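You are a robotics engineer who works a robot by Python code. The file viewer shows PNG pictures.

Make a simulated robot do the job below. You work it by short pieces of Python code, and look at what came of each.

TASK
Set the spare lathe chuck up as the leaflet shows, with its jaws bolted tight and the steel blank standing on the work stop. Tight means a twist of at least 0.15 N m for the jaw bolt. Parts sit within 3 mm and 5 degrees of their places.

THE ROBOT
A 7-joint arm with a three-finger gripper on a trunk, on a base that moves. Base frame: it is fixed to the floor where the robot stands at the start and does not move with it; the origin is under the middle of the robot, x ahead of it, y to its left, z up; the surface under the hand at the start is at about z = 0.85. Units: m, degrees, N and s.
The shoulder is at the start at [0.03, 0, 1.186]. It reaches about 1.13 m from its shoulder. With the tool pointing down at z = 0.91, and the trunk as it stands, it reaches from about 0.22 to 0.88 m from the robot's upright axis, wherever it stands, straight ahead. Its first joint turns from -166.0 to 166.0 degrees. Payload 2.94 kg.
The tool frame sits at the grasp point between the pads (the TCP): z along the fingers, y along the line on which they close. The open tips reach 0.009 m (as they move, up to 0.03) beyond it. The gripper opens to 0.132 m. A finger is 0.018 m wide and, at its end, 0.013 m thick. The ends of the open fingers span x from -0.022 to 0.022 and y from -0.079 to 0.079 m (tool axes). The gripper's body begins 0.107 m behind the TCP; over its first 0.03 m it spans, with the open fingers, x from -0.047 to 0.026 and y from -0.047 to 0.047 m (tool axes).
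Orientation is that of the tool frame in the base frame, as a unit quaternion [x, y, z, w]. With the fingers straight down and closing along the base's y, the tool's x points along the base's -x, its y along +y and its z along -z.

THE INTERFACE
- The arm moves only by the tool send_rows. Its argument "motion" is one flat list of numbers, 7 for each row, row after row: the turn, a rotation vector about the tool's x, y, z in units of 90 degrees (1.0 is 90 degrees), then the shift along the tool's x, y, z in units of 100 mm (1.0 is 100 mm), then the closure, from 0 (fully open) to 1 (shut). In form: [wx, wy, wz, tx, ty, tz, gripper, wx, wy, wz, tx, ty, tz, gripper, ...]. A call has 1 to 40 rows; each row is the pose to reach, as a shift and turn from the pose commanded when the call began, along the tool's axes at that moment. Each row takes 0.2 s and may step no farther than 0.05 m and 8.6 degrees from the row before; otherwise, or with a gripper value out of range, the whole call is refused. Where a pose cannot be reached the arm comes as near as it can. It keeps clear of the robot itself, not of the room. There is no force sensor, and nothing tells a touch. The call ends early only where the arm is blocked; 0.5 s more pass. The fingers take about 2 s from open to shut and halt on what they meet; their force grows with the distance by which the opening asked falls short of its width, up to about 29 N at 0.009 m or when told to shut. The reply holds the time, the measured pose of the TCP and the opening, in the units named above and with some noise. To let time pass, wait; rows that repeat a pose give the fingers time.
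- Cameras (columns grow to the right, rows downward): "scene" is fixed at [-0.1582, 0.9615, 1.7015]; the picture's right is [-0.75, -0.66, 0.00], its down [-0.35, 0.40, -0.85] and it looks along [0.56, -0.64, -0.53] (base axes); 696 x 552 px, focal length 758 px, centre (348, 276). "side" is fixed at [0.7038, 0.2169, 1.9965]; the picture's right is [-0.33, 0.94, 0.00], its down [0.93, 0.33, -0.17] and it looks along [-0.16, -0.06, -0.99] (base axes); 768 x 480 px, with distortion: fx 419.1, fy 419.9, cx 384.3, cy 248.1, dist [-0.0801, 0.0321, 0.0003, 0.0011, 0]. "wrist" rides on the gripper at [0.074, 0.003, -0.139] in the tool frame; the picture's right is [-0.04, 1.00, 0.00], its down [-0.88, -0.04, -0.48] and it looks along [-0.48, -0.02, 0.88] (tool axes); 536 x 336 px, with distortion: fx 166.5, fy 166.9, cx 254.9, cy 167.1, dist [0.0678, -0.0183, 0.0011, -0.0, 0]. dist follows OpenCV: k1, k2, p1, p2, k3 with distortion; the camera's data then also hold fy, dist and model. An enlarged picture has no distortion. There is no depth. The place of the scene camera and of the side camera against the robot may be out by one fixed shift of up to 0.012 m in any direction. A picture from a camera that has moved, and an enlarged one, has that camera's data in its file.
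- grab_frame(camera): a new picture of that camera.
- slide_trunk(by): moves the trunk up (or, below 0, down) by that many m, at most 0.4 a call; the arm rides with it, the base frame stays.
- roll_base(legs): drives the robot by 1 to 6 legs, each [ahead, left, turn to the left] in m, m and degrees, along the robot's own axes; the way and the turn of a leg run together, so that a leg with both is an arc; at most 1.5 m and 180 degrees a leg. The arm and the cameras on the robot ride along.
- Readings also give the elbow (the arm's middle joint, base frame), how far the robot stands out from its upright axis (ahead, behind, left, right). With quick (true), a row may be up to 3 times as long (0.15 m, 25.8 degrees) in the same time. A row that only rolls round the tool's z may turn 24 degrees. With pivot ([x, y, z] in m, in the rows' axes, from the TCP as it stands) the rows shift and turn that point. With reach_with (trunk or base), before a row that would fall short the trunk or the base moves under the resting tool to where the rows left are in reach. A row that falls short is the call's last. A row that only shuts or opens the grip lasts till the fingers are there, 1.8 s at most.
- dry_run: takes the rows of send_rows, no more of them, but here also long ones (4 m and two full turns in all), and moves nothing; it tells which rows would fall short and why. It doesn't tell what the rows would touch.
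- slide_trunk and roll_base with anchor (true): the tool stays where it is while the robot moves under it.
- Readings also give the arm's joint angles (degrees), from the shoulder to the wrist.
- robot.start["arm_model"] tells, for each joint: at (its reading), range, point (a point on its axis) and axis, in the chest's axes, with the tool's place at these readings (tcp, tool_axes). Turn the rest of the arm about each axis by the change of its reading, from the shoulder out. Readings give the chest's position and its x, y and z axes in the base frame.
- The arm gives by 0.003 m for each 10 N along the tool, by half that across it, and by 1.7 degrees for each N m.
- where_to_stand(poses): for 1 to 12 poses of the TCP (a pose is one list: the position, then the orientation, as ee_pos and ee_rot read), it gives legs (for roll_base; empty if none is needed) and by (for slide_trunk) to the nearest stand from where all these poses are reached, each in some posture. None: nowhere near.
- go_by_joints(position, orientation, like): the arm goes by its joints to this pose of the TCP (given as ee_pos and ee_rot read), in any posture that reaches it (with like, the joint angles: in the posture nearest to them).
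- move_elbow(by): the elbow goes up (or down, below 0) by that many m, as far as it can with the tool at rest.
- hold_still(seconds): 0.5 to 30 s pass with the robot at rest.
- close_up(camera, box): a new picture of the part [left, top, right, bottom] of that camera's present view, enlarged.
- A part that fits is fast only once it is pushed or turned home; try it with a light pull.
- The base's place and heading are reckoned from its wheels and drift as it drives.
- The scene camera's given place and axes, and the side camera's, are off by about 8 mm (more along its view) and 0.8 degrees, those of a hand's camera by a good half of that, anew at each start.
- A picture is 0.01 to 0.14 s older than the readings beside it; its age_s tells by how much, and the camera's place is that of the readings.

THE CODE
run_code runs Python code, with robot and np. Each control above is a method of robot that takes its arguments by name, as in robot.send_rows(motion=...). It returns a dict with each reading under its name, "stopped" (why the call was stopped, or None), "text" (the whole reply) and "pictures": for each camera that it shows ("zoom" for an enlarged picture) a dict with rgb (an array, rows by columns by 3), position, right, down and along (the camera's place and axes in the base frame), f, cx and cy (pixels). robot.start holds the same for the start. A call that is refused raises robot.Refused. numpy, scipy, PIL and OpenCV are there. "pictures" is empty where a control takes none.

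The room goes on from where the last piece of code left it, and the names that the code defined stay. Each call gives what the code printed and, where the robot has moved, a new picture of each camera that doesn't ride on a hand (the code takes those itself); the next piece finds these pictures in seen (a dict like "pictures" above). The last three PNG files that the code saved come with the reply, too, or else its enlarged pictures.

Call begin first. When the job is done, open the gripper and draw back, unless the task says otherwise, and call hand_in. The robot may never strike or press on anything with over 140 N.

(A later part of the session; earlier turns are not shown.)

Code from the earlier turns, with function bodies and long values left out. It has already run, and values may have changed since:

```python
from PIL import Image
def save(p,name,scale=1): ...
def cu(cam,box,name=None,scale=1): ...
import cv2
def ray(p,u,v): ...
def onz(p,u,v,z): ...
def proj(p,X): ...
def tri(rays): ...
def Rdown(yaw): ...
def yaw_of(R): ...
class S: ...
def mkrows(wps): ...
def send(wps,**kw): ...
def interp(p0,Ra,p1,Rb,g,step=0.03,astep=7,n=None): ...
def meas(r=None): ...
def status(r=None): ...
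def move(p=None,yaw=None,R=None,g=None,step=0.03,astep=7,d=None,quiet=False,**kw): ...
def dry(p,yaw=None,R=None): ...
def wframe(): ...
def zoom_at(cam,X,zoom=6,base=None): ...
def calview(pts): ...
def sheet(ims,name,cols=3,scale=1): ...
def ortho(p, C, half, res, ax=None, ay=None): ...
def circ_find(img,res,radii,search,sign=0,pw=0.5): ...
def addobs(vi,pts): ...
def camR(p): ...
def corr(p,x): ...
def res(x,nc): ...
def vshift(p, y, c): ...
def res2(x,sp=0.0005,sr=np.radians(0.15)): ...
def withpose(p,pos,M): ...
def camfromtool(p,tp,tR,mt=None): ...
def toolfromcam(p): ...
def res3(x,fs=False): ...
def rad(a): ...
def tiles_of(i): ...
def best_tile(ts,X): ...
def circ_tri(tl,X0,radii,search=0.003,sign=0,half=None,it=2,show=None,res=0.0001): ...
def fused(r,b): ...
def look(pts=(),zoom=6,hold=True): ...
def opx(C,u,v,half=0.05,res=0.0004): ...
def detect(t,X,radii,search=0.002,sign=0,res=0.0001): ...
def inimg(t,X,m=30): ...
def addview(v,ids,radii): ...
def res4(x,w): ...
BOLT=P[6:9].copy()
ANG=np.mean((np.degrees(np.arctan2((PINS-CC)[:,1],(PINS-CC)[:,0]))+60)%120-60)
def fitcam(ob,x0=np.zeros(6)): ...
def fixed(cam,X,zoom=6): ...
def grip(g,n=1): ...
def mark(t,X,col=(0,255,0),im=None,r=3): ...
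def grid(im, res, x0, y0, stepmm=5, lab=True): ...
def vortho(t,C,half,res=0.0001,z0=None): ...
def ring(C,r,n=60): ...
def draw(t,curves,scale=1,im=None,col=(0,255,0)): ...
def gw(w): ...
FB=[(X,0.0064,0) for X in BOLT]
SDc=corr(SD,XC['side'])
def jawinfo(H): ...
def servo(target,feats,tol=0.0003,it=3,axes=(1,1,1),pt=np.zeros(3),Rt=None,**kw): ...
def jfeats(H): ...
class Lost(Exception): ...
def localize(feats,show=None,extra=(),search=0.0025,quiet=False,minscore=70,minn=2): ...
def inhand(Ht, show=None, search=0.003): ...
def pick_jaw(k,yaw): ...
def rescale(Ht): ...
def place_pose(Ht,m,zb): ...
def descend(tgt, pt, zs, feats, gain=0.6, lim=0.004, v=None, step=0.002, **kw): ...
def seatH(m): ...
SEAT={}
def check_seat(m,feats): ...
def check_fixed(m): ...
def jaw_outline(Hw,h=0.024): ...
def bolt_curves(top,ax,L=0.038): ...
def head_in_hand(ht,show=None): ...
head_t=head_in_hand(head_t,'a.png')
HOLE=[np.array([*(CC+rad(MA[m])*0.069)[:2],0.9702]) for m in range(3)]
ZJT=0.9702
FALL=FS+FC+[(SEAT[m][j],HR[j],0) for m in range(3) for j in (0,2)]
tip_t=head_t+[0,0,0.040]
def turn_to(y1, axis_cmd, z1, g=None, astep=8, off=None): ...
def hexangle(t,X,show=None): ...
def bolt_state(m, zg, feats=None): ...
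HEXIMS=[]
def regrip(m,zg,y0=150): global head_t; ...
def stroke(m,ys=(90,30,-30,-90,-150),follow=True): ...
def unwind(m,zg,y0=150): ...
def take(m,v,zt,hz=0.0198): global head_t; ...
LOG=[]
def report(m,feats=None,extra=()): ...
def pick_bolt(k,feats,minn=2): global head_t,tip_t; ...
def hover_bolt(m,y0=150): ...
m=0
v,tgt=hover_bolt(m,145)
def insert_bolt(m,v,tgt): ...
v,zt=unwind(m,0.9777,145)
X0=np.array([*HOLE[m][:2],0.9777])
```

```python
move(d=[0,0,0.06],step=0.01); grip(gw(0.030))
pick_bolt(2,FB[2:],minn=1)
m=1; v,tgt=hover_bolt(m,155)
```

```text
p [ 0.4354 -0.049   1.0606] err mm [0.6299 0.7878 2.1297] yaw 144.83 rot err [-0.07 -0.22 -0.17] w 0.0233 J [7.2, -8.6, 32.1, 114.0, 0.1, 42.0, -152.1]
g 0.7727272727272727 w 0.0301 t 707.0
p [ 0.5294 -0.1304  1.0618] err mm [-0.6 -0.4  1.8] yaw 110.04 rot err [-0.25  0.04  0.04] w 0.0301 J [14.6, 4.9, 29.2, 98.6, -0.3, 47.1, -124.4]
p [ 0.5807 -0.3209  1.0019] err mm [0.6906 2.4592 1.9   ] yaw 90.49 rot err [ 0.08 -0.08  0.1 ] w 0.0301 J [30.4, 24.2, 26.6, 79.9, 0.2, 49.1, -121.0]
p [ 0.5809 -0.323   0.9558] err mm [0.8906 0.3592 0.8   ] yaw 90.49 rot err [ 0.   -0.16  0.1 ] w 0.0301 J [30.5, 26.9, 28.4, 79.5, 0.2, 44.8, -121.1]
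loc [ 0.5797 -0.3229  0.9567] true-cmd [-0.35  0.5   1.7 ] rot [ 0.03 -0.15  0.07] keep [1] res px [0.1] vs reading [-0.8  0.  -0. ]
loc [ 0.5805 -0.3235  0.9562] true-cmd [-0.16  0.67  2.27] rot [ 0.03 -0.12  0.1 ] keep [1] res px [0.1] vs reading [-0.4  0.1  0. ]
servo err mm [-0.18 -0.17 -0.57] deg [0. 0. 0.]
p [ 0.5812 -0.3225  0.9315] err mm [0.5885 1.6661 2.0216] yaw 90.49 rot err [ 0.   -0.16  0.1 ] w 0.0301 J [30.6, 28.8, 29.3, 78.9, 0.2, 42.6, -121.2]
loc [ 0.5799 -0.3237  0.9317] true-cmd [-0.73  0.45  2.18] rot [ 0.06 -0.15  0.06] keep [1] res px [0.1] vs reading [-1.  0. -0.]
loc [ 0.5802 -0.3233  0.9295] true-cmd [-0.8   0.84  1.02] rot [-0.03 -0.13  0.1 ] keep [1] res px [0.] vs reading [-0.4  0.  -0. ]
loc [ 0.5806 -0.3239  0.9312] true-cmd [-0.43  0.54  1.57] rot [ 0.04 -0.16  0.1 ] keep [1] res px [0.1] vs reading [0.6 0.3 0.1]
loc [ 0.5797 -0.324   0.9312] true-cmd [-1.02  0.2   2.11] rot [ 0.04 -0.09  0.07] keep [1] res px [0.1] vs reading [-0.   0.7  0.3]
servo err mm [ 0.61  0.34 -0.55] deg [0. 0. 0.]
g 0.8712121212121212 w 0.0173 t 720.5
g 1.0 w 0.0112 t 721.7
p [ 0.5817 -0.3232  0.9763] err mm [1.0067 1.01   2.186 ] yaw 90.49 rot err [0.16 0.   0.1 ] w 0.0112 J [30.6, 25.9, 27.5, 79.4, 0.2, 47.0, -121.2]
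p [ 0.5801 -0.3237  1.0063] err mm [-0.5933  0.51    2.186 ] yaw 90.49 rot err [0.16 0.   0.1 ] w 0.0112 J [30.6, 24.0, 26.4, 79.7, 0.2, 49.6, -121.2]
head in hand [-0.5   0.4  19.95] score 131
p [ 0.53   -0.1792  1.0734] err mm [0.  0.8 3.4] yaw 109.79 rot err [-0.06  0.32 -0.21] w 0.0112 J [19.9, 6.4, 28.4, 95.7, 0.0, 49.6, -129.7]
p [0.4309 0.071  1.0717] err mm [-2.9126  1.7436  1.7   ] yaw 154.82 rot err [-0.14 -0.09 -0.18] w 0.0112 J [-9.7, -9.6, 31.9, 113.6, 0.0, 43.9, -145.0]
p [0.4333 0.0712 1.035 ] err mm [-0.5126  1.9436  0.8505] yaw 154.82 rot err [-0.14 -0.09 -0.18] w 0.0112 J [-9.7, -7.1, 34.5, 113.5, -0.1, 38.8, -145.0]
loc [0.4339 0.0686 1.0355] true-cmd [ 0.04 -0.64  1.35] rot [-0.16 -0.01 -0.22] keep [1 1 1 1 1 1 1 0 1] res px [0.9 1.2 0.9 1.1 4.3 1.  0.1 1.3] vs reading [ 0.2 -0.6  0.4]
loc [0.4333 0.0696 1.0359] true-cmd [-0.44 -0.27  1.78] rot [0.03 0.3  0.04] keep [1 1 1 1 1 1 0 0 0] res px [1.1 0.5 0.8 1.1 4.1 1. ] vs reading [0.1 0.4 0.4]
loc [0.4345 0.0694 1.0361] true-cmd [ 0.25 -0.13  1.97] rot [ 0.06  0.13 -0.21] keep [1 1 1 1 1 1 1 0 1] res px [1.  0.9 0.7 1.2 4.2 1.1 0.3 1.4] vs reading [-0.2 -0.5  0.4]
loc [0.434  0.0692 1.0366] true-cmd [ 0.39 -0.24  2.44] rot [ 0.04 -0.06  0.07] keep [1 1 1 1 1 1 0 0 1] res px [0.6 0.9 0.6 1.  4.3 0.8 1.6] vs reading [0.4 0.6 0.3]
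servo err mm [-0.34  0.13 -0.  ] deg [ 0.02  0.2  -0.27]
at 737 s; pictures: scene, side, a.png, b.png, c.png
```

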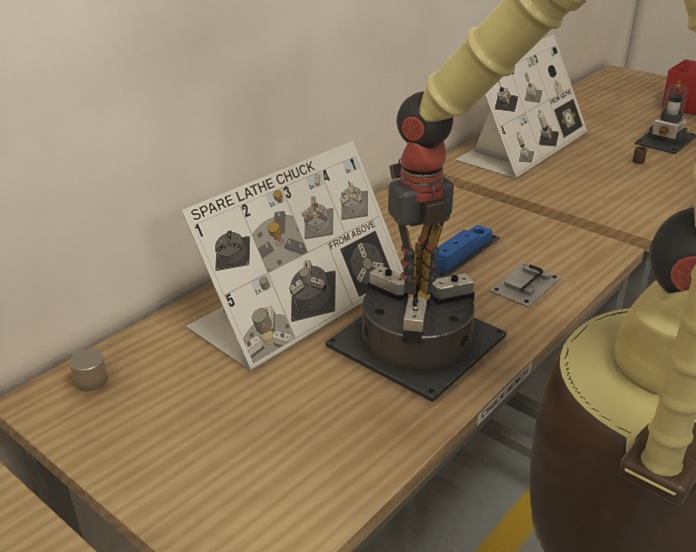

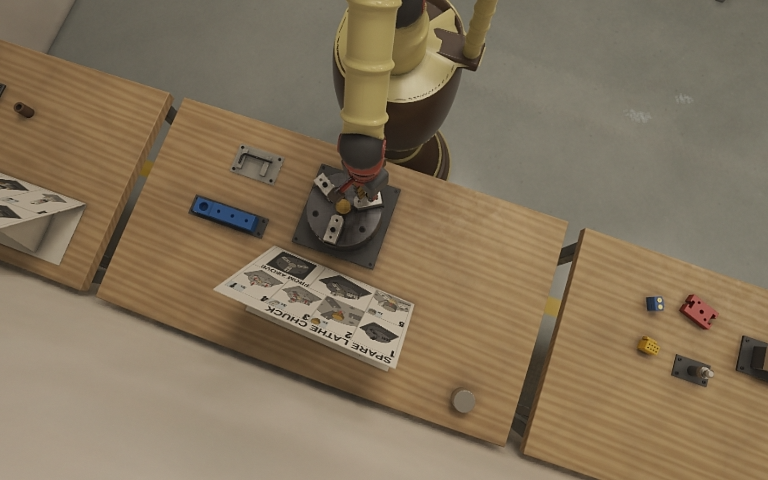

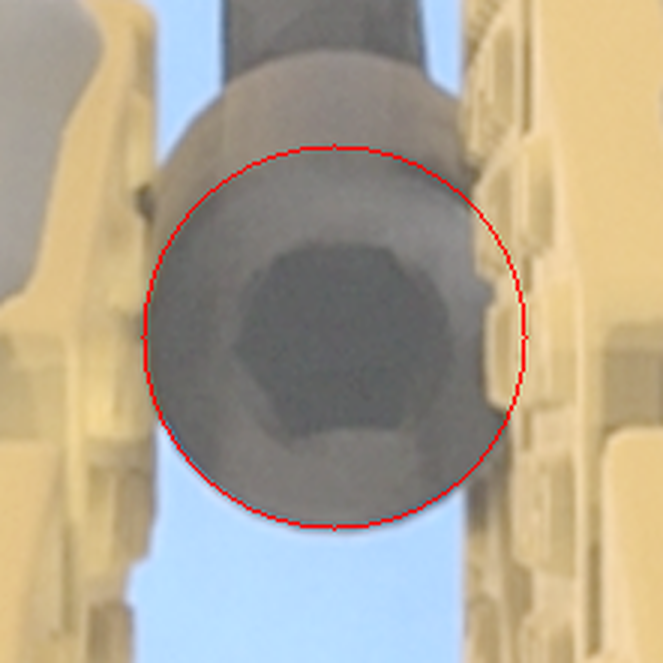

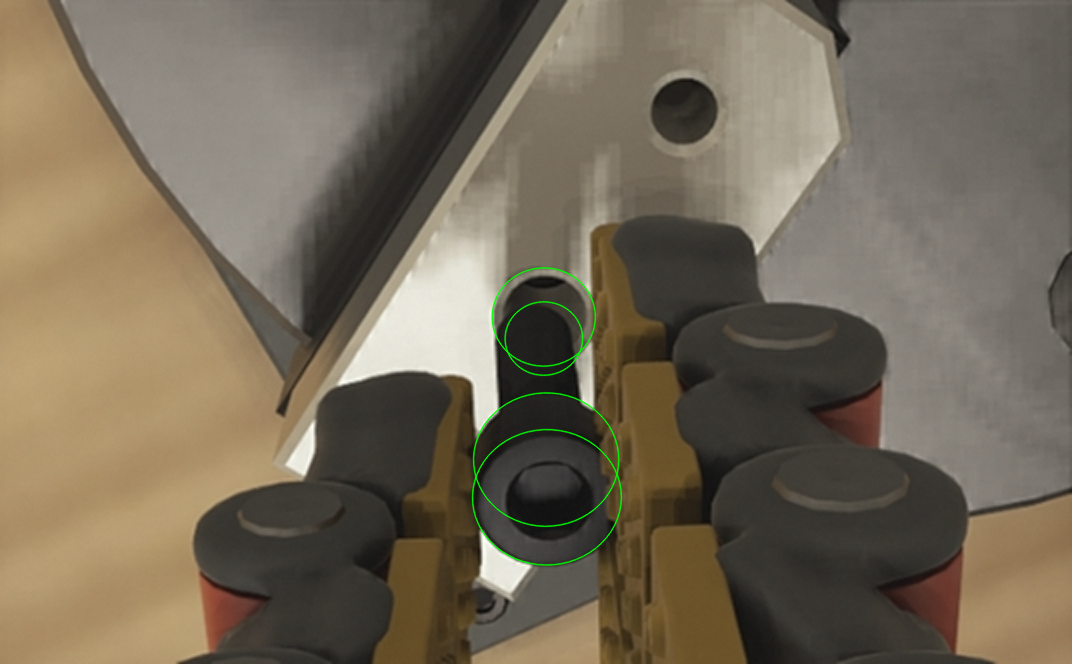

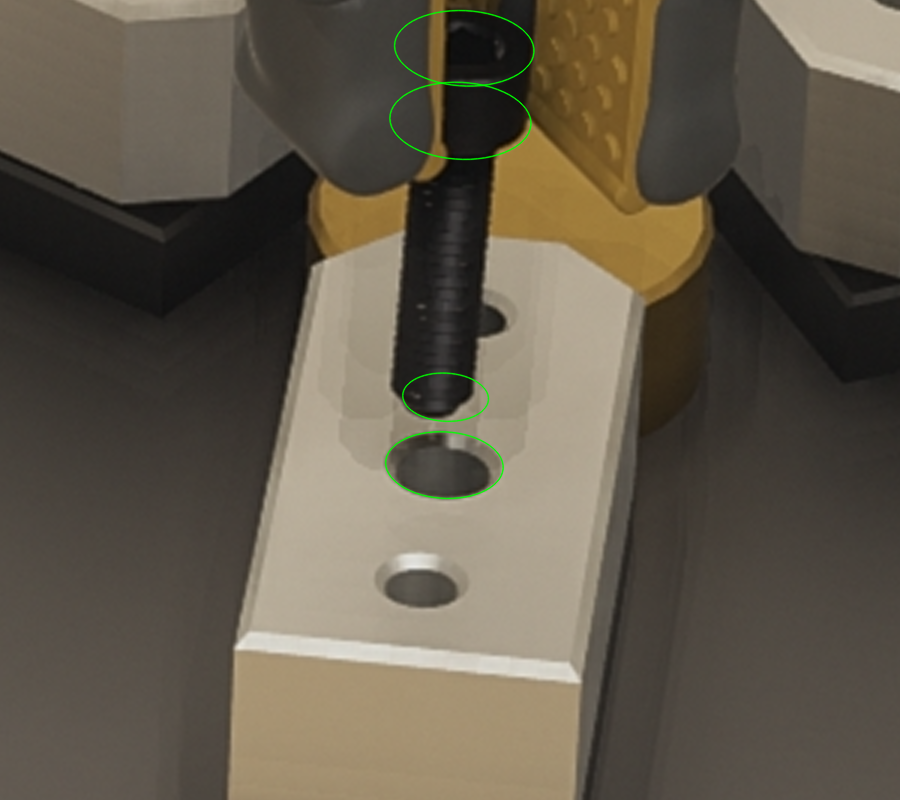

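```python
tip0=tip_t.copy(); tip_t=tip0+[0.0005,-0.00095,0]
v=descend(tgt,tip_t,[0.974,0.9715,0.967,0.962],FALL,v=v,lim=0.004,gain=0.7)
tip_t=tip0+[0.00025,-0.0005,0]
v=descend(tgt,tip_t,[0.956,0.950,0.946,0.9435],FALL,v=v,lim=0.004)
grip(gw(0.023)); HEXIMS.clear()
v,zt=unwind(m,0.9825,155)
X0=np.array([*HOLE[m][:2],zt])
Image.fromarray(draw(fixed('scene',X0),[ring(X0,0.0064)],4)[800:1400,1000:1800]).save('b.png'); sheet(HEXIMS,'a.png')
```

```text
z want 0.9740 is 0.9750 side err [ 0.06 -0.45] true-cmd [ 0.1 -0.9  2. ] rot [ 0.07 -0.07  0.04] w 0.0112
z want 0.9715 is 0.9728 side err [-0.3   0.57] true-cmd [-0.2 -0.2  2.3] rot [ 0.05 -0.01  0.03] w 0.0112
z want 0.9670 is 0.9685 side err [-0.33  0.57] true-cmd [-0.5  0.2  2.5] rot [ 0.07 -0.06  0.05] w 0.0112
z want 0.9620 is 0.9638 side err [0.28 0.04] true-cmd [-0.1  0.1  2.8] rot [ 0.08 -0.04  0.03] w 0.0112
z want 0.9560 is 0.9572 side err [-0.16 -0.43] true-cmd [-0.1 -0.3  2.2] rot [0.09 0.01 0.04] w 0.0112
z want 0.9500 is 0.9506 side err [ 0.69 -0.63] true-cmd [ 0.7 -0.6  1.6] rot [-0.02  0.12  0.04] w 0.0112
z want 0.9460 is 0.9471 side err [0.07 0.11] true-cmd [ 0.4 -0.3  2.1] rot [0.01 0.01 0.03] w 0.0112
z want 0.9435 is 0.9449 side err [-0.21 -0.06] true-cmd [ 0.1 -0.4  2.4] rot [ 0.04 -0.03  0.05] w 0.0112
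g 0.8257575757575758 w 0.0233 t 749.9
g 0.8257575757575758 w 0.0233 t 750.2
free bolt: top 0.9824 hex 41 miss 0.07
at 752 s; pictures: scene, side, b.png, a.png
```

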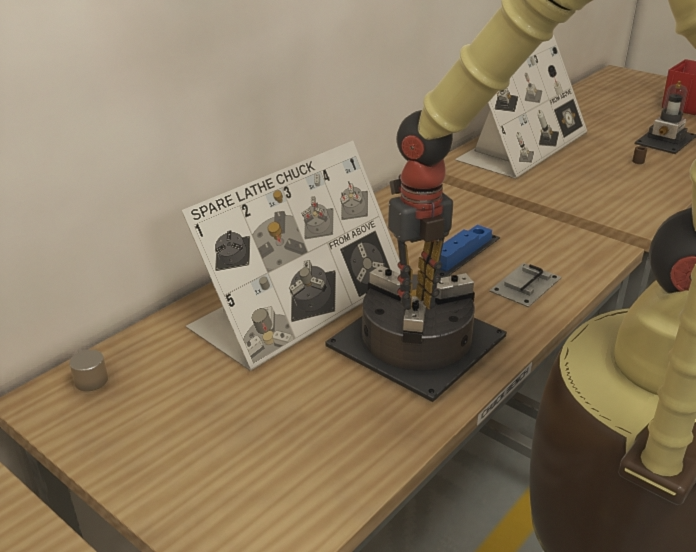

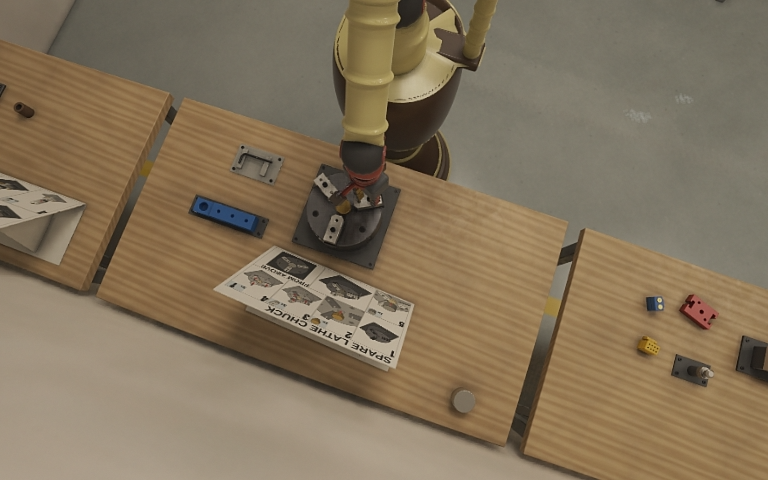

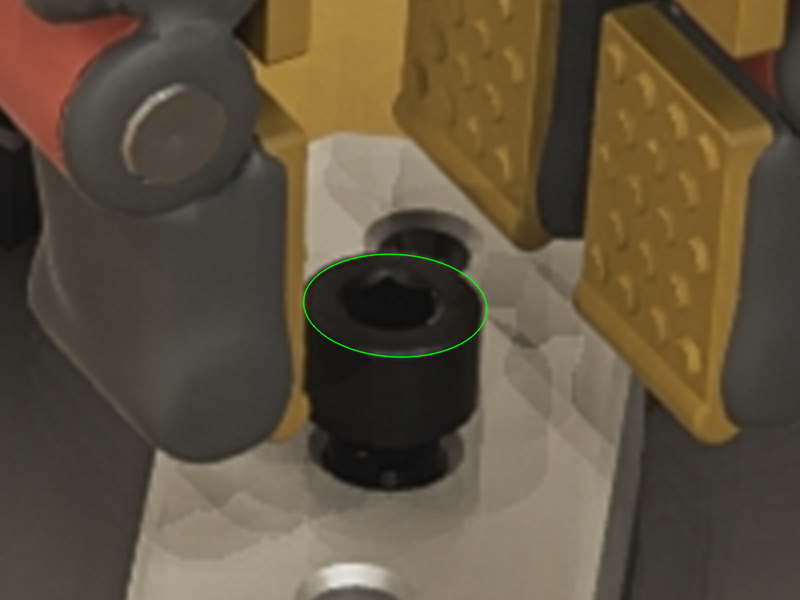

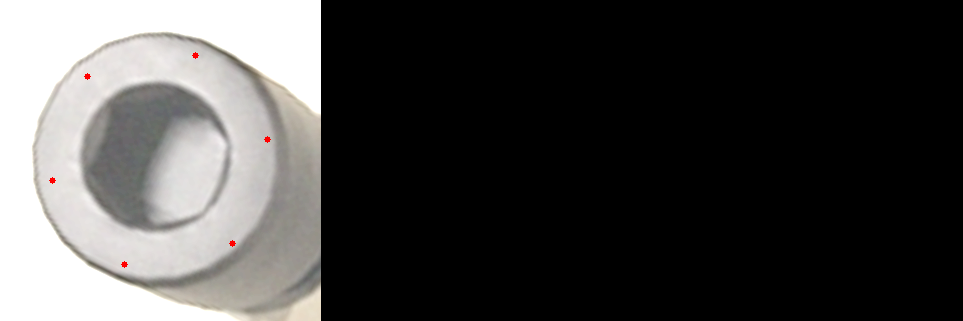

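```python
take(m,v,0.9825,hz=0.0194); move(d=[0,0,-0.0012],quiet=True); zt=stroke(m,ys=(55,-45,-145))
v,zt=unwind(m,0.9814,155)
assert zt<0.9821
for zg in (0.9814,0.9803,0.9793):
    take(m,v,zg,hz=0.0194); zt=stroke(m,ys=(55,-45,-145))
    v,zt=unwind(m,zg-0.001,155)
sheet(HEXIMS,'a.png')
```

```text
g 0.8712121212121212 w 0.017 t 753.2
regrip err [ 0.46 -0.21 -0.24]
g 1.0 w 0.0115 t 757.3
yaw 155 head z 0.9827 side [-0.28  0.24] true-cmd [0.4 0.3 3. ] rot [-0.35  0.28 -0.1 ] w 0.0115 n 7
yaw 55 head z 0.9826 side [-0.27  0.08] true-cmd [ 0.2 -0.1  4.4] rot [ 0.25 -0.27  0.21] w 0.0115 n 9
yaw -45 head z 0.9816 side [0.04 0.24] true-cmd [0.6 0.3 3.7] rot [-0.37 -0.08 -0.05] w 0.0115 n 5
yaw -145 head z 0.9814 side [0.25 0.41] true-cmd [0.9 0.4 3.9] rot [-0.2   0.13 -0.08] w 0.0115 n 8
g 0.8257575757575758 w 0.0225 t 769.7
free bolt: top 0.9814 hex 51 miss 0.11
g 0.8712121212121212 w 0.0173 t 775.4
regrip err [ 0.04  0.1  -0.13]
g 1.0 w 0.0111 t 779.0
yaw 155 head z 0.9819 side [-0.18  0.23] true-cmd [-0.4  0.4  2.7] rot [-0.12  0.17 -0.04] w 0.0111 n 8
yaw 55 head z 0.9818 side [-0.19  0.36] true-cmd [-0.5  0.4  2.9] rot [ 0.05 -0.14 -0.24] w 0.0111 n 9
yaw -45 head z 0.9810 side [0.2  0.06] true-cmd [-0.   0.2  2.5] rot [-0.1   0.1  -0.17] w 0.0111 n 6
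yaw -145 head z 0.9808 side [0.19 0.16] true-cmd [0.  0.3 2.6] rot [-0.01  0.2  -0.12] w 0.0111 n 7
g 0.8257575757575758 w 0.0225 t 790.9
free bolt: top 0.9804 hex 53 miss 0.11
g 0.8712121212121212 w 0.0176 t 797.0
regrip err [-0.66 -0.43 -0.35]
g 1.0 w 0.011 t 801.4
yaw 155 head z 0.9797 side [0.3  0.08] true-cmd [-0.8 -0.   2.5] rot [-0.14  0.08  0.08] w 0.011 n 9
yaw 55 head z 0.9797 side [-0.33  0.04] true-cmd [-1.4 -0.1  2.8] rot [-0.08  0.03 -0.06] w 0.011 n 9
yaw -45 head z 0.9789 side [0.15 0.19] true-cmd [-0.9  0.1  2.4] rot [-0.2   0.21 -0.26] w 0.011 n 7
yaw -145 head z 0.9789 side [0.29 0.34] true-cmd [-0.7  0.2  2.6] rot [-0.08  0.26 -0.16] w 0.011 n 8
g 0.8257575757575758 w 0.0226 t 813.1
free bolt: top 0.9793 hex 51 miss 0.11
g 0.8712121212121212 w 0.0175 t 819.3
regrip err [ 0.13 -0.3   0.82]
g 1.0 w 0.0112 t 823.8
yaw 155 head z 0.9797 side [0.13 0.16] true-cmd [-0.1  0.   2.5] rot [-0.3   0.08 -0.23] w 0.0112 n 9
yaw 55 head z 0.9798 side [-0.28  0.18] true-cmd [-0.6 -0.   2.9] rot [-0.13 -0.06 -0.11] w 0.0112 n 9
yaw -45 head z 0.9790 side [0.19 0.25] true-cmd [0.  0.1 2.4] rot [-0.14  0.39 -0.25] w 0.0112 n 7
yaw -145 head z 0.9789 side [0.23 0.38] true-cmd [0.1 0.2 2.7] rot [-0.12  0.35  0.09] w 0.0112 n 8
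g 0.8257575757575758 w 0.0225 t 835.3
free bolt: top 0.9783 hex 51 miss 0.11
at 840 s; pictures: scene, side, a.png
```

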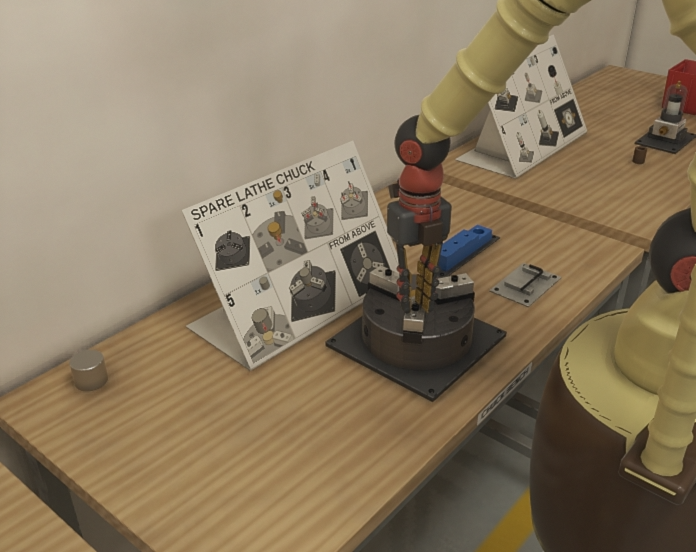

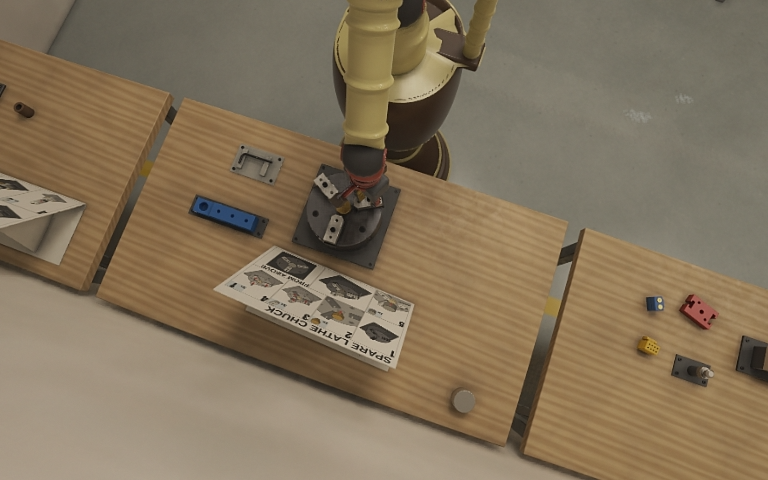

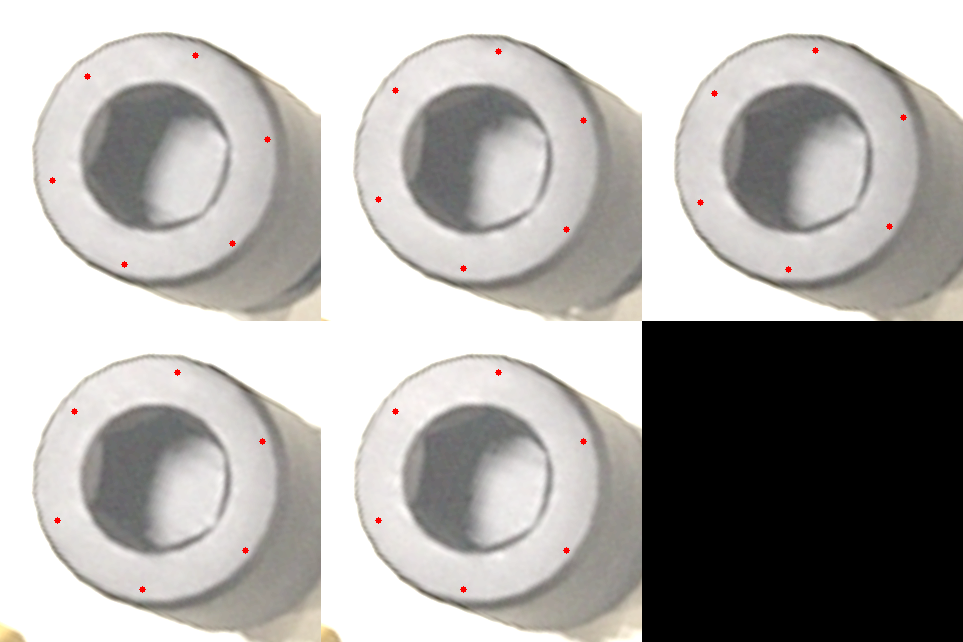

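```python
take(m,v,0.9784,hz=0.0198); zt=stroke(m,ys=(80,10,-60,-100,-135),follow=False)
v,zt=unwind(m,0.9777,155)
LOG.clear()
take(m,v,0.9777,hz=0.0198); zt=stroke(m,ys=range(140,60,-15),follow=False)
print('mean lag',np.mean([l[1] for l in LOG[1:]]))
report(m); robot.hold_still(seconds=2); report(m)
grip(gw(0.018)); report(m)
v,zt=unwind(m,0.9777,155)
sheet(HEXIMS[-3:],'a.png')
```

```text
g 0.8712121212121212 w 0.0175 t 841.1
regrip err [ 0.02  0.62 -0.13]
g 1.0 w 0.0114 t 843.5
yaw 155 head z 0.9778 side [ 0.33 -0.08] true-cmd [0.9 0.2 2.4] rot [-0.06 -0.05 -0.13] w 0.0114 n 8
yaw 80 head z 0.9777 side [-0.16 -0.13] true-cmd [0.3 0.1 2.3] rot [ 0.01 -0.35 -0.13] w 0.0114 n 7
yaw 10 head z 0.9775 side [-0.41  0.2 ] true-cmd [0.2 0.5 2.1] rot [-0.13  0.05 -0.34] w 0.0114 n 7
yaw -60 head z 0.9769 side [0.09 0.18] true-cmd [0.6 0.4 1.5] rot [-0.08 -0.03 -0.25] w 0.0114 n 6
yaw -100 head z 0.9773 side [0.16 0.02] true-cmd [0.7 0.3 1.9] rot [-0.07  0.06 -0.04] w 0.0114 n 6
yaw -135 head z 0.9776 side [0.27 0.3 ] true-cmd [0.8 0.5 2.2] rot [-0.01 -0.02 -0.16] w 0.0114 n 7
g 0.8257575757575758 w 0.0232 t 857.0
free bolt: top 0.9770 hex 23 miss 0.02
g 0.8712121212121212 w 0.0166 t 863.7
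regrip err [ 0.42 -0.47 -0.27]
g 1.0 w 0.0112 t 866.3
yaw 155 head z 0.9783 side [-0.24  0.39] true-cmd [-0.9 -0.1  3.2] rot [ 0.    0.07 -0.17] w 0.0112 n 8
yaw 140 head z 0.9783 side [0.21 0.41] true-cmd [-0.4  0.   3.2] rot [-0.32 -0.01 -0.07] w 0.0107 n 7
yaw 125 head z 0.9790 side [0.01 0.51] true-cmd [-0.6  0.1  3.8] rot [-0.15  0.22 -0.2 ] w 0.0099 n 8
yaw 110 head z 0.9794 side [0.36 0.02] true-cmd [-0.4 -0.5  4.2] rot [ 0.08 -0.23  0.  ] w 0.0097 n 7
yaw 95 head z 0.9796 side [ 0.4  -0.05] true-cmd [-0.2 -0.4  4.5] rot [-0.31  0.07  0.29] w 0.0097 n 7
yaw 80 head z 0.9795 side [ 0.29 -0.69] true-cmd [-0.3 -1.1  4.4] rot [-0.1   0.15  0.09] w 0.0109 n 7
yaw 65 head z 0.9796 side [-0.58 -1.46] true-cmd [-1.2 -1.9  4.5] rot [-0.1   0.15  0.13] w 0.0122 n 7
mean lag 0.03936098613169675
yaw 65 head z 0.9796 side [-0.71 -1.45] true-cmd [-1.3 -1.9  4.4] rot [-0.08  0.04  0.07] w 0.0122 n 8
yaw 65 head z 0.9796 side [-0.65 -1.49] true-cmd [-1.2 -2.   4.4] rot [-0.02  0.13  0.05] w 0.0122 n 7
g 0.8636363636363636 w 0.0176 t 878.4
yaw 65 head z 0.9780 side [-0.97  0.55] true-cmd [-1.5  0.1  2.9] rot [-0.18  0.27  0.11] w 0.0176 n 7
g 0.8257575757575758 w 0.0229 t 879.7
free bolt: top 0.9774 hex 5 miss 0.02
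at 882 s; pictures: scene, side, a.png
```

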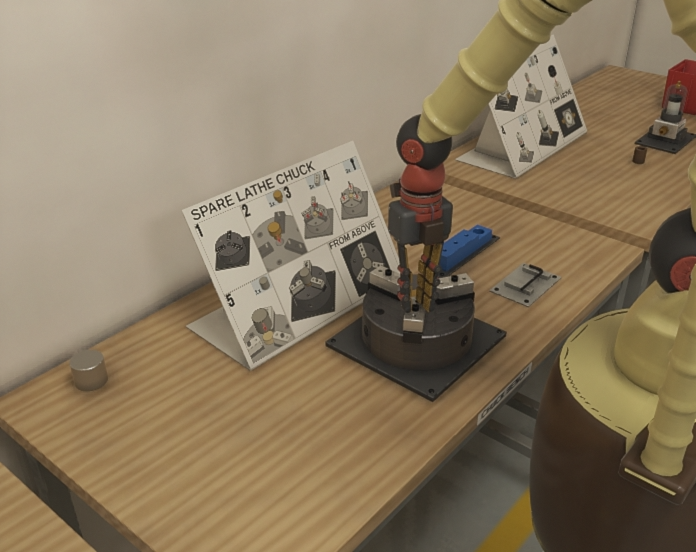

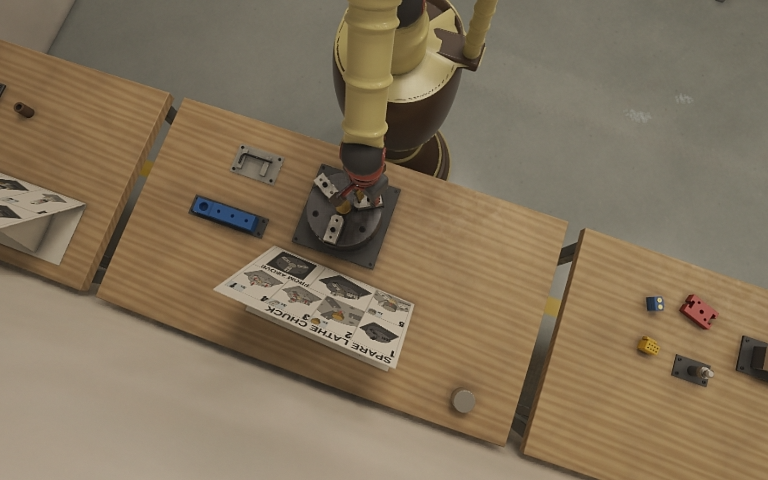

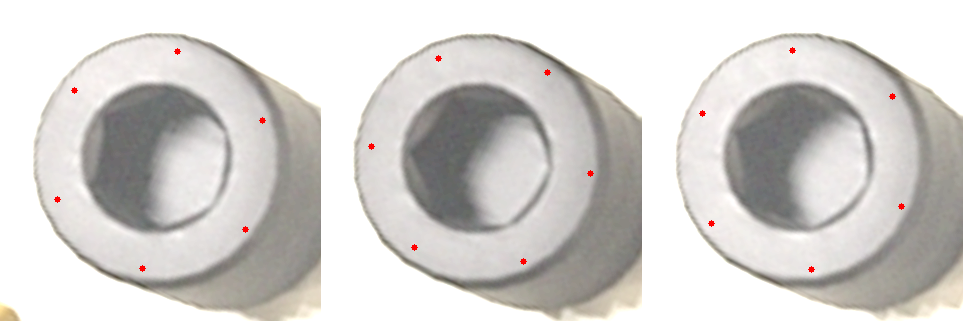

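```python
move(d=[0,0,0.06],step=0.01); grip(gw(0.06))
K0=onz(SDc,258,160,0.87); print(K0)
move([0.45,-0.08,1.06],90); move([K0[0],K0[1],1.02],30)
KV=[]
for p,y in [([K0[0],K0[1],0.96],0),([K0[0],K0[1],0.96],-90),([K0[0],K0[1],0.96],90),([K0[0],K0[1],0.96],140)]:
    move(p,y); KV.append(look([K0+[0,0.035,0],K0,K0+[0,-0.035,0]]))
def mosaic(ts,C,half,res,**kw):
    out=None
    for t in ts:
        if t is None: continue
        im,G=ortho(t,C,half,res,**kw); uv=proj(t,G.reshape(-1,3)).reshape(G.shape[:2]+(2,)); H,W=t['rgb'].shape[:2]
        ok=(uv[...,0]>2)&(uv[...,0]<W-3)&(uv[...,1]>2)&(uv[...,1]<H-3)
        if out is None: out=im
        else: out[ok]=im[ok]
    return out
sheet([mosaic(v['tiles'],K0,(0.07,0.05),0.0002) for v in KV],'a.png',cols=2)
move([0.50,-0.12,1.06],90)
t=fixed('scene',K0); u,v_=proj(t,K0)*4; Image.fromarray(draw(t,[],4)[int(v_)-450:int(v_)+450,int(u)-700:int(u)+700]).save('b.png')
```

```text
p [0.4323 0.0689 1.0613] err mm [-1.4937 -0.5086  2.0664] yaw 154.93 rot err [-0.02 -0.11 -0.07] w 0.0229 J [-9.7, -8.6, 32.1, 113.9, 0.0, 42.3, -145.3]
g 0.5454545454545454 w 0.0598 t 885.3
[ 0.4013 -0.2852  0.87  ]
p [ 0.4502 -0.0801  1.0635] err mm [ 0.2 -0.1  3.5] yaw 89.84 rot err [ 0.    0.   -0.16] w 0.0598 J [11.0, -6.2, 31.7, 111.1, 0.1, 43.2, -100.9]
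p [ 0.4009 -0.2839  1.0208] err mm [-0.3797  1.2817  0.8   ] yaw 30.02 rot err [-0.14  0.08  0.02] w 0.0598 J [37.5, 1.2, 33.4, 105.5, -0.2, 39.6, -67.4]
p [ 0.3999 -0.286   0.9627] err mm [-1.3797 -0.8183  2.7   ] yaw 0.00 rot err [-0.11  0.11  0.  ] w 0.0598 J [37.8, 5.7, 37.0, 104.5, -0.2, 32.7, -37.7]
p [ 0.4004 -0.2855  0.963 ] err mm [-0.8797 -0.3183  3.    ] yaw -90.00 rot err [ 0.16  0.49 -0.  ] w 0.0598 J [37.6, 5.8, 36.9, 104.1, -0.1, 33.3, 52.4]
p [ 0.4007 -0.2853  0.9627] err mm [-0.5797 -0.1183  2.7   ] yaw 90.00 rot err [0.   0.32 0.  ] w 0.0598 J [37.6, 5.7, 37.1, 104.1, -0.2, 33.1, -127.4]
p [ 0.4016 -0.2833  0.9626] err mm [0.3203 1.8817 2.6   ] yaw 139.50 rot err [-1.35  0.98 -0.49] w 0.0598 J [36.4, 6.4, 37.4, 104.3, -3.2, 31.8, -173.1]
p [ 0.5052 -0.1146  1.0548] err mm [ 5.2  5.4 -5.2] yaw 89.35 rot err [-1.54  1.22 -0.65] w 0.0598 J [12.9, 2.6, 31.7, 101.4, -2.4, 45.0, -100.4]
at 909 s; pictures: scene, side, a.png, b.png
```

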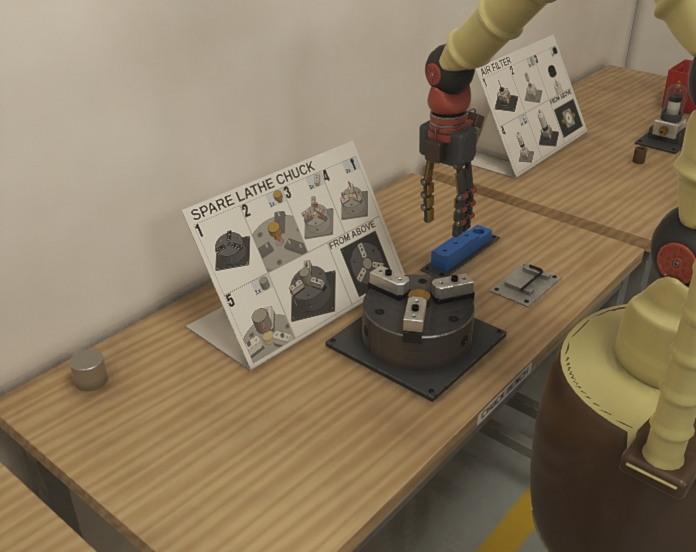

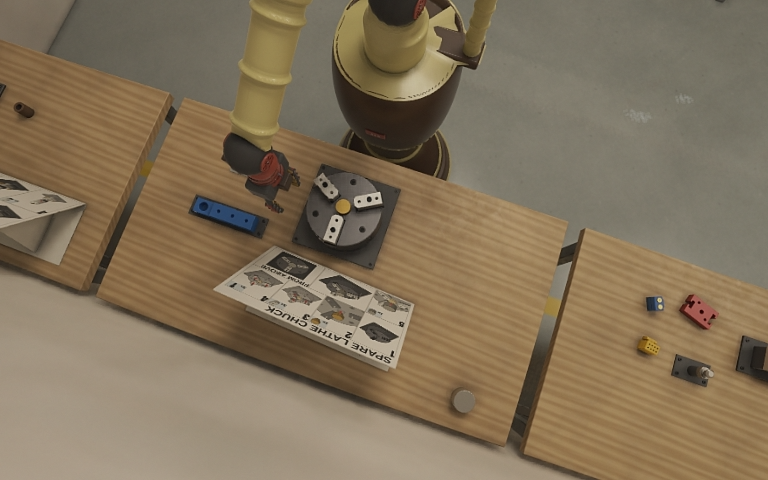

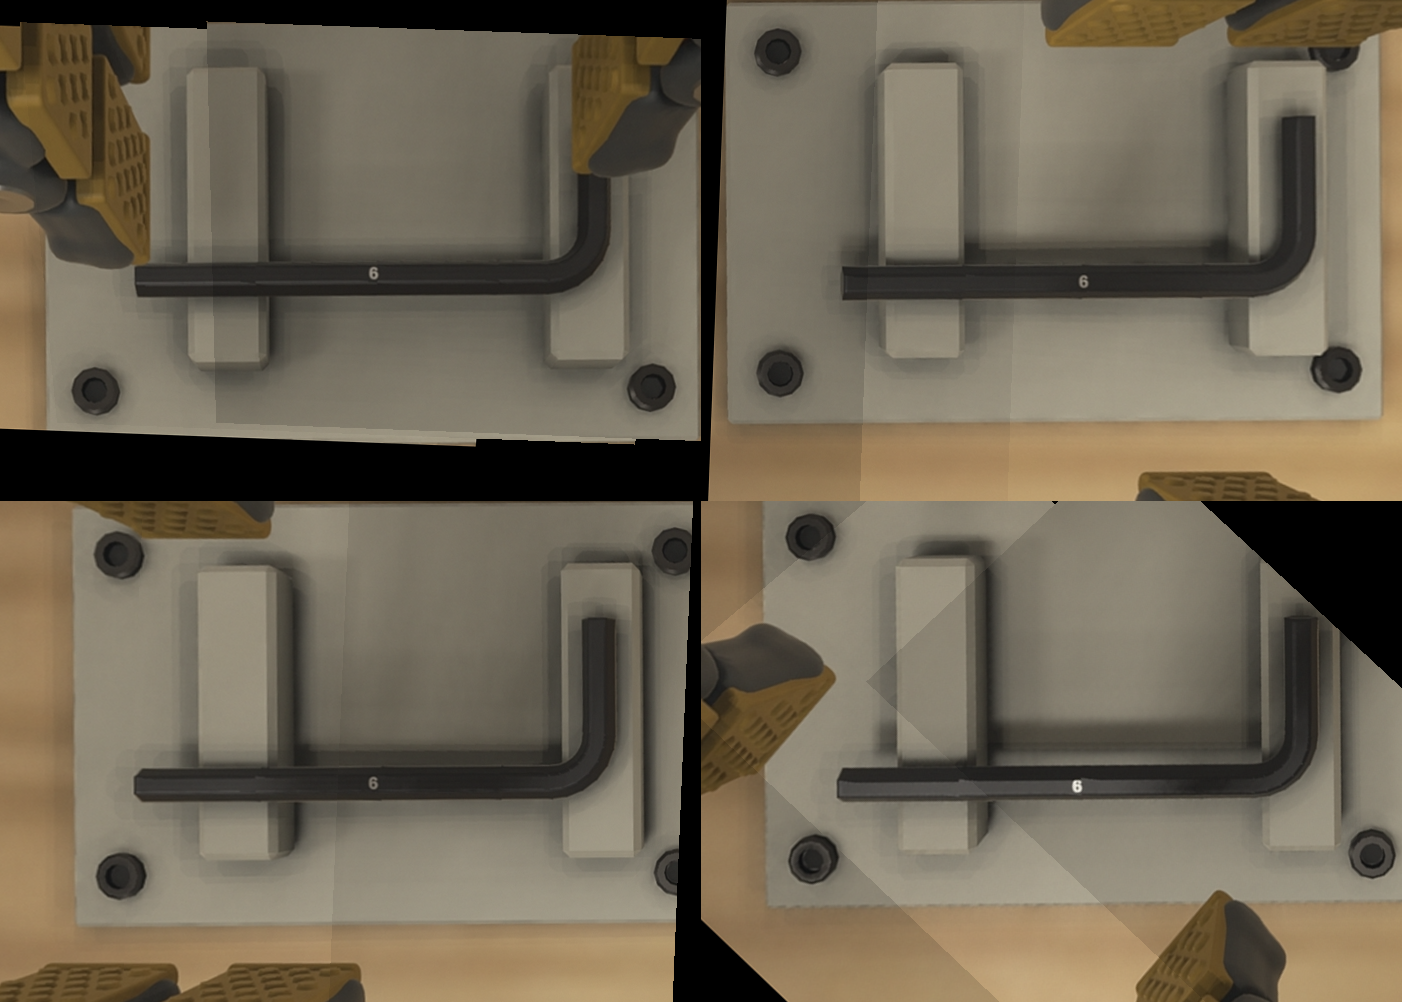

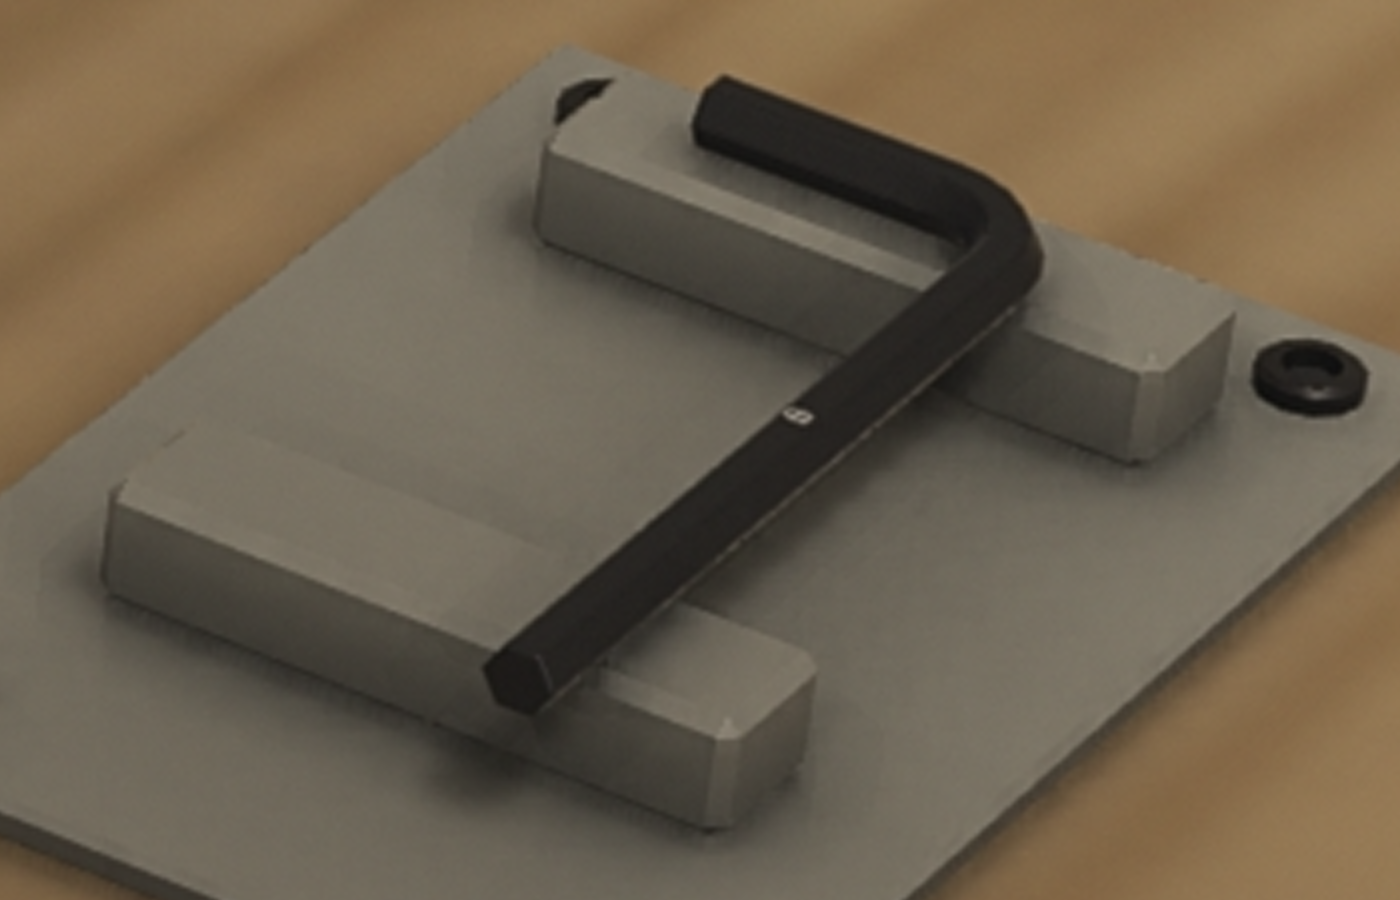

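```python
def resync(p,R):
    r=robot.go_by_joints(position=[float(a) for a in p],orientation=[float(a) for a in R.as_quat()],like=S.last['joint angles']); S.last=r
    S.p=np.array(p,float); S.R=R; print(r['stopped']); status()
resync([0.50,-0.10,1.08],Rdown(80))
move([0.50,-0.05,1.08],40); move([0.50,-0.0,1.08],0)
ts=fixed('scene',K0); td=fixed('side',K0)
def crop(t,X,hw,hh,sc,curves=(),gam=1.0):
    u,v_=(proj(t,X)+0.5)*sc-0.5; tb=dict(t); tb['rgb']=np.clip((t['rgb']/255.)**gam*255,0,255).astype('uint8')
    im=draw(tb,curves,sc); im=cv2.copyMakeBorder(im,hh,hh,hw,hw,cv2.BORDER_CONSTANT); u=int(u); v_=int(v_)
    return im[v_:v_+2*hh,u:u+2*hw]
KS=[]
for u,v_ in [(95,391),(652,387),(78,52),(645,52)]:
    X0=K0+np.array([-(v_-250)*0.0002,-(u-350)*0.0002,0]); X0[2]=0.856
    X0=onz(KV[0]['base'],*proj(KV[0]['base'],np.array([X0[0],X0[1],0.87])),0.856) if v_>100 else None
    if X0 is not None:
        X,e,rr=circ_tri([best_tile(v['tiles'],X0) for v in KV[:3]]+[td],X0,[0.0023,0.0024,0.0025],search=0.003,show='c.png'); print(X,e,rr); KS.append(X)
def key_model(A,u,s,Ll=0.0925,Ls=0.0335,rb=0.010):
    # A: corner of the two axes, u: toward the long arm's end, s: toward the short arm's end
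    n=np.cross(u,s); out=[]; hexs=[(np.cos(a)*0.003464,np.sin(a)*0.003464) for a in np.radians(np.arange(0,361,60))]
    for a,b in hexs[:6]:
        out.append(np.array([A+u*Ll+s*a+n*b,A+u*rb+s*a+n*b])); out.append(np.array([A+s*Ls+u*a+n*b,A+s*rb+u*a+n*b]))
    out.append(np.array([A+u*Ll+s*a+n*b for a,b in hexs])); out.append(np.array([A+s*Ls+u*a+n*b for a,b in hexs]))
    return out
KA=np.array([0.3952,-0.3348,0.869]); KU=rad(90+ANG); KSd=rad(ANG)
km=key_model(KA,KU,KSd)
sheet([crop(ts,K0,600,400,4,km,0.6),crop(td,K0,600,400,6,km,0.6)],'a.png',cols=1)
```

```text
None
p [ 0.5001 -0.0983  1.0784] err mm [ 0.1  1.7 -1.6] yaw 79.77 rot err [-0.32  0.03 -0.23] w 0.0598 J [11.9, -0.5, 30.7, 103.0, -0.4, 46.5, -91.5]
p [ 0.5009 -0.0494  1.0794] err mm [ 0.9  0.6 -0.6] yaw 39.88 rot err [-0.25  0.03 -0.12] w 0.0598 J [6.0, -1.5, 30.9, 104.1, -0.2, 46.4, -45.7]
p [ 0.5023 -0.0006  1.0795] err mm [ 2.3 -0.6 -0.5] yaw 0.34 rot err [-0.11  0.    0.34] w 0.0598 J [0.0, -1.8, 31.0, 104.5, -0.3, 46.2, 0.0]
[ 0.3752 -0.2323  0.8595] [0.7508 0.7289 0.8113 0.7909] [2.5 2.5 2.5 2.5]
[ 0.3757 -0.3491  0.8569] [0.9442 2.6194 0.7214 2.312 ] [2.5 2.3 2.5 2.5]
at 914 s; pictures: scene, side, c.png, a.png
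```

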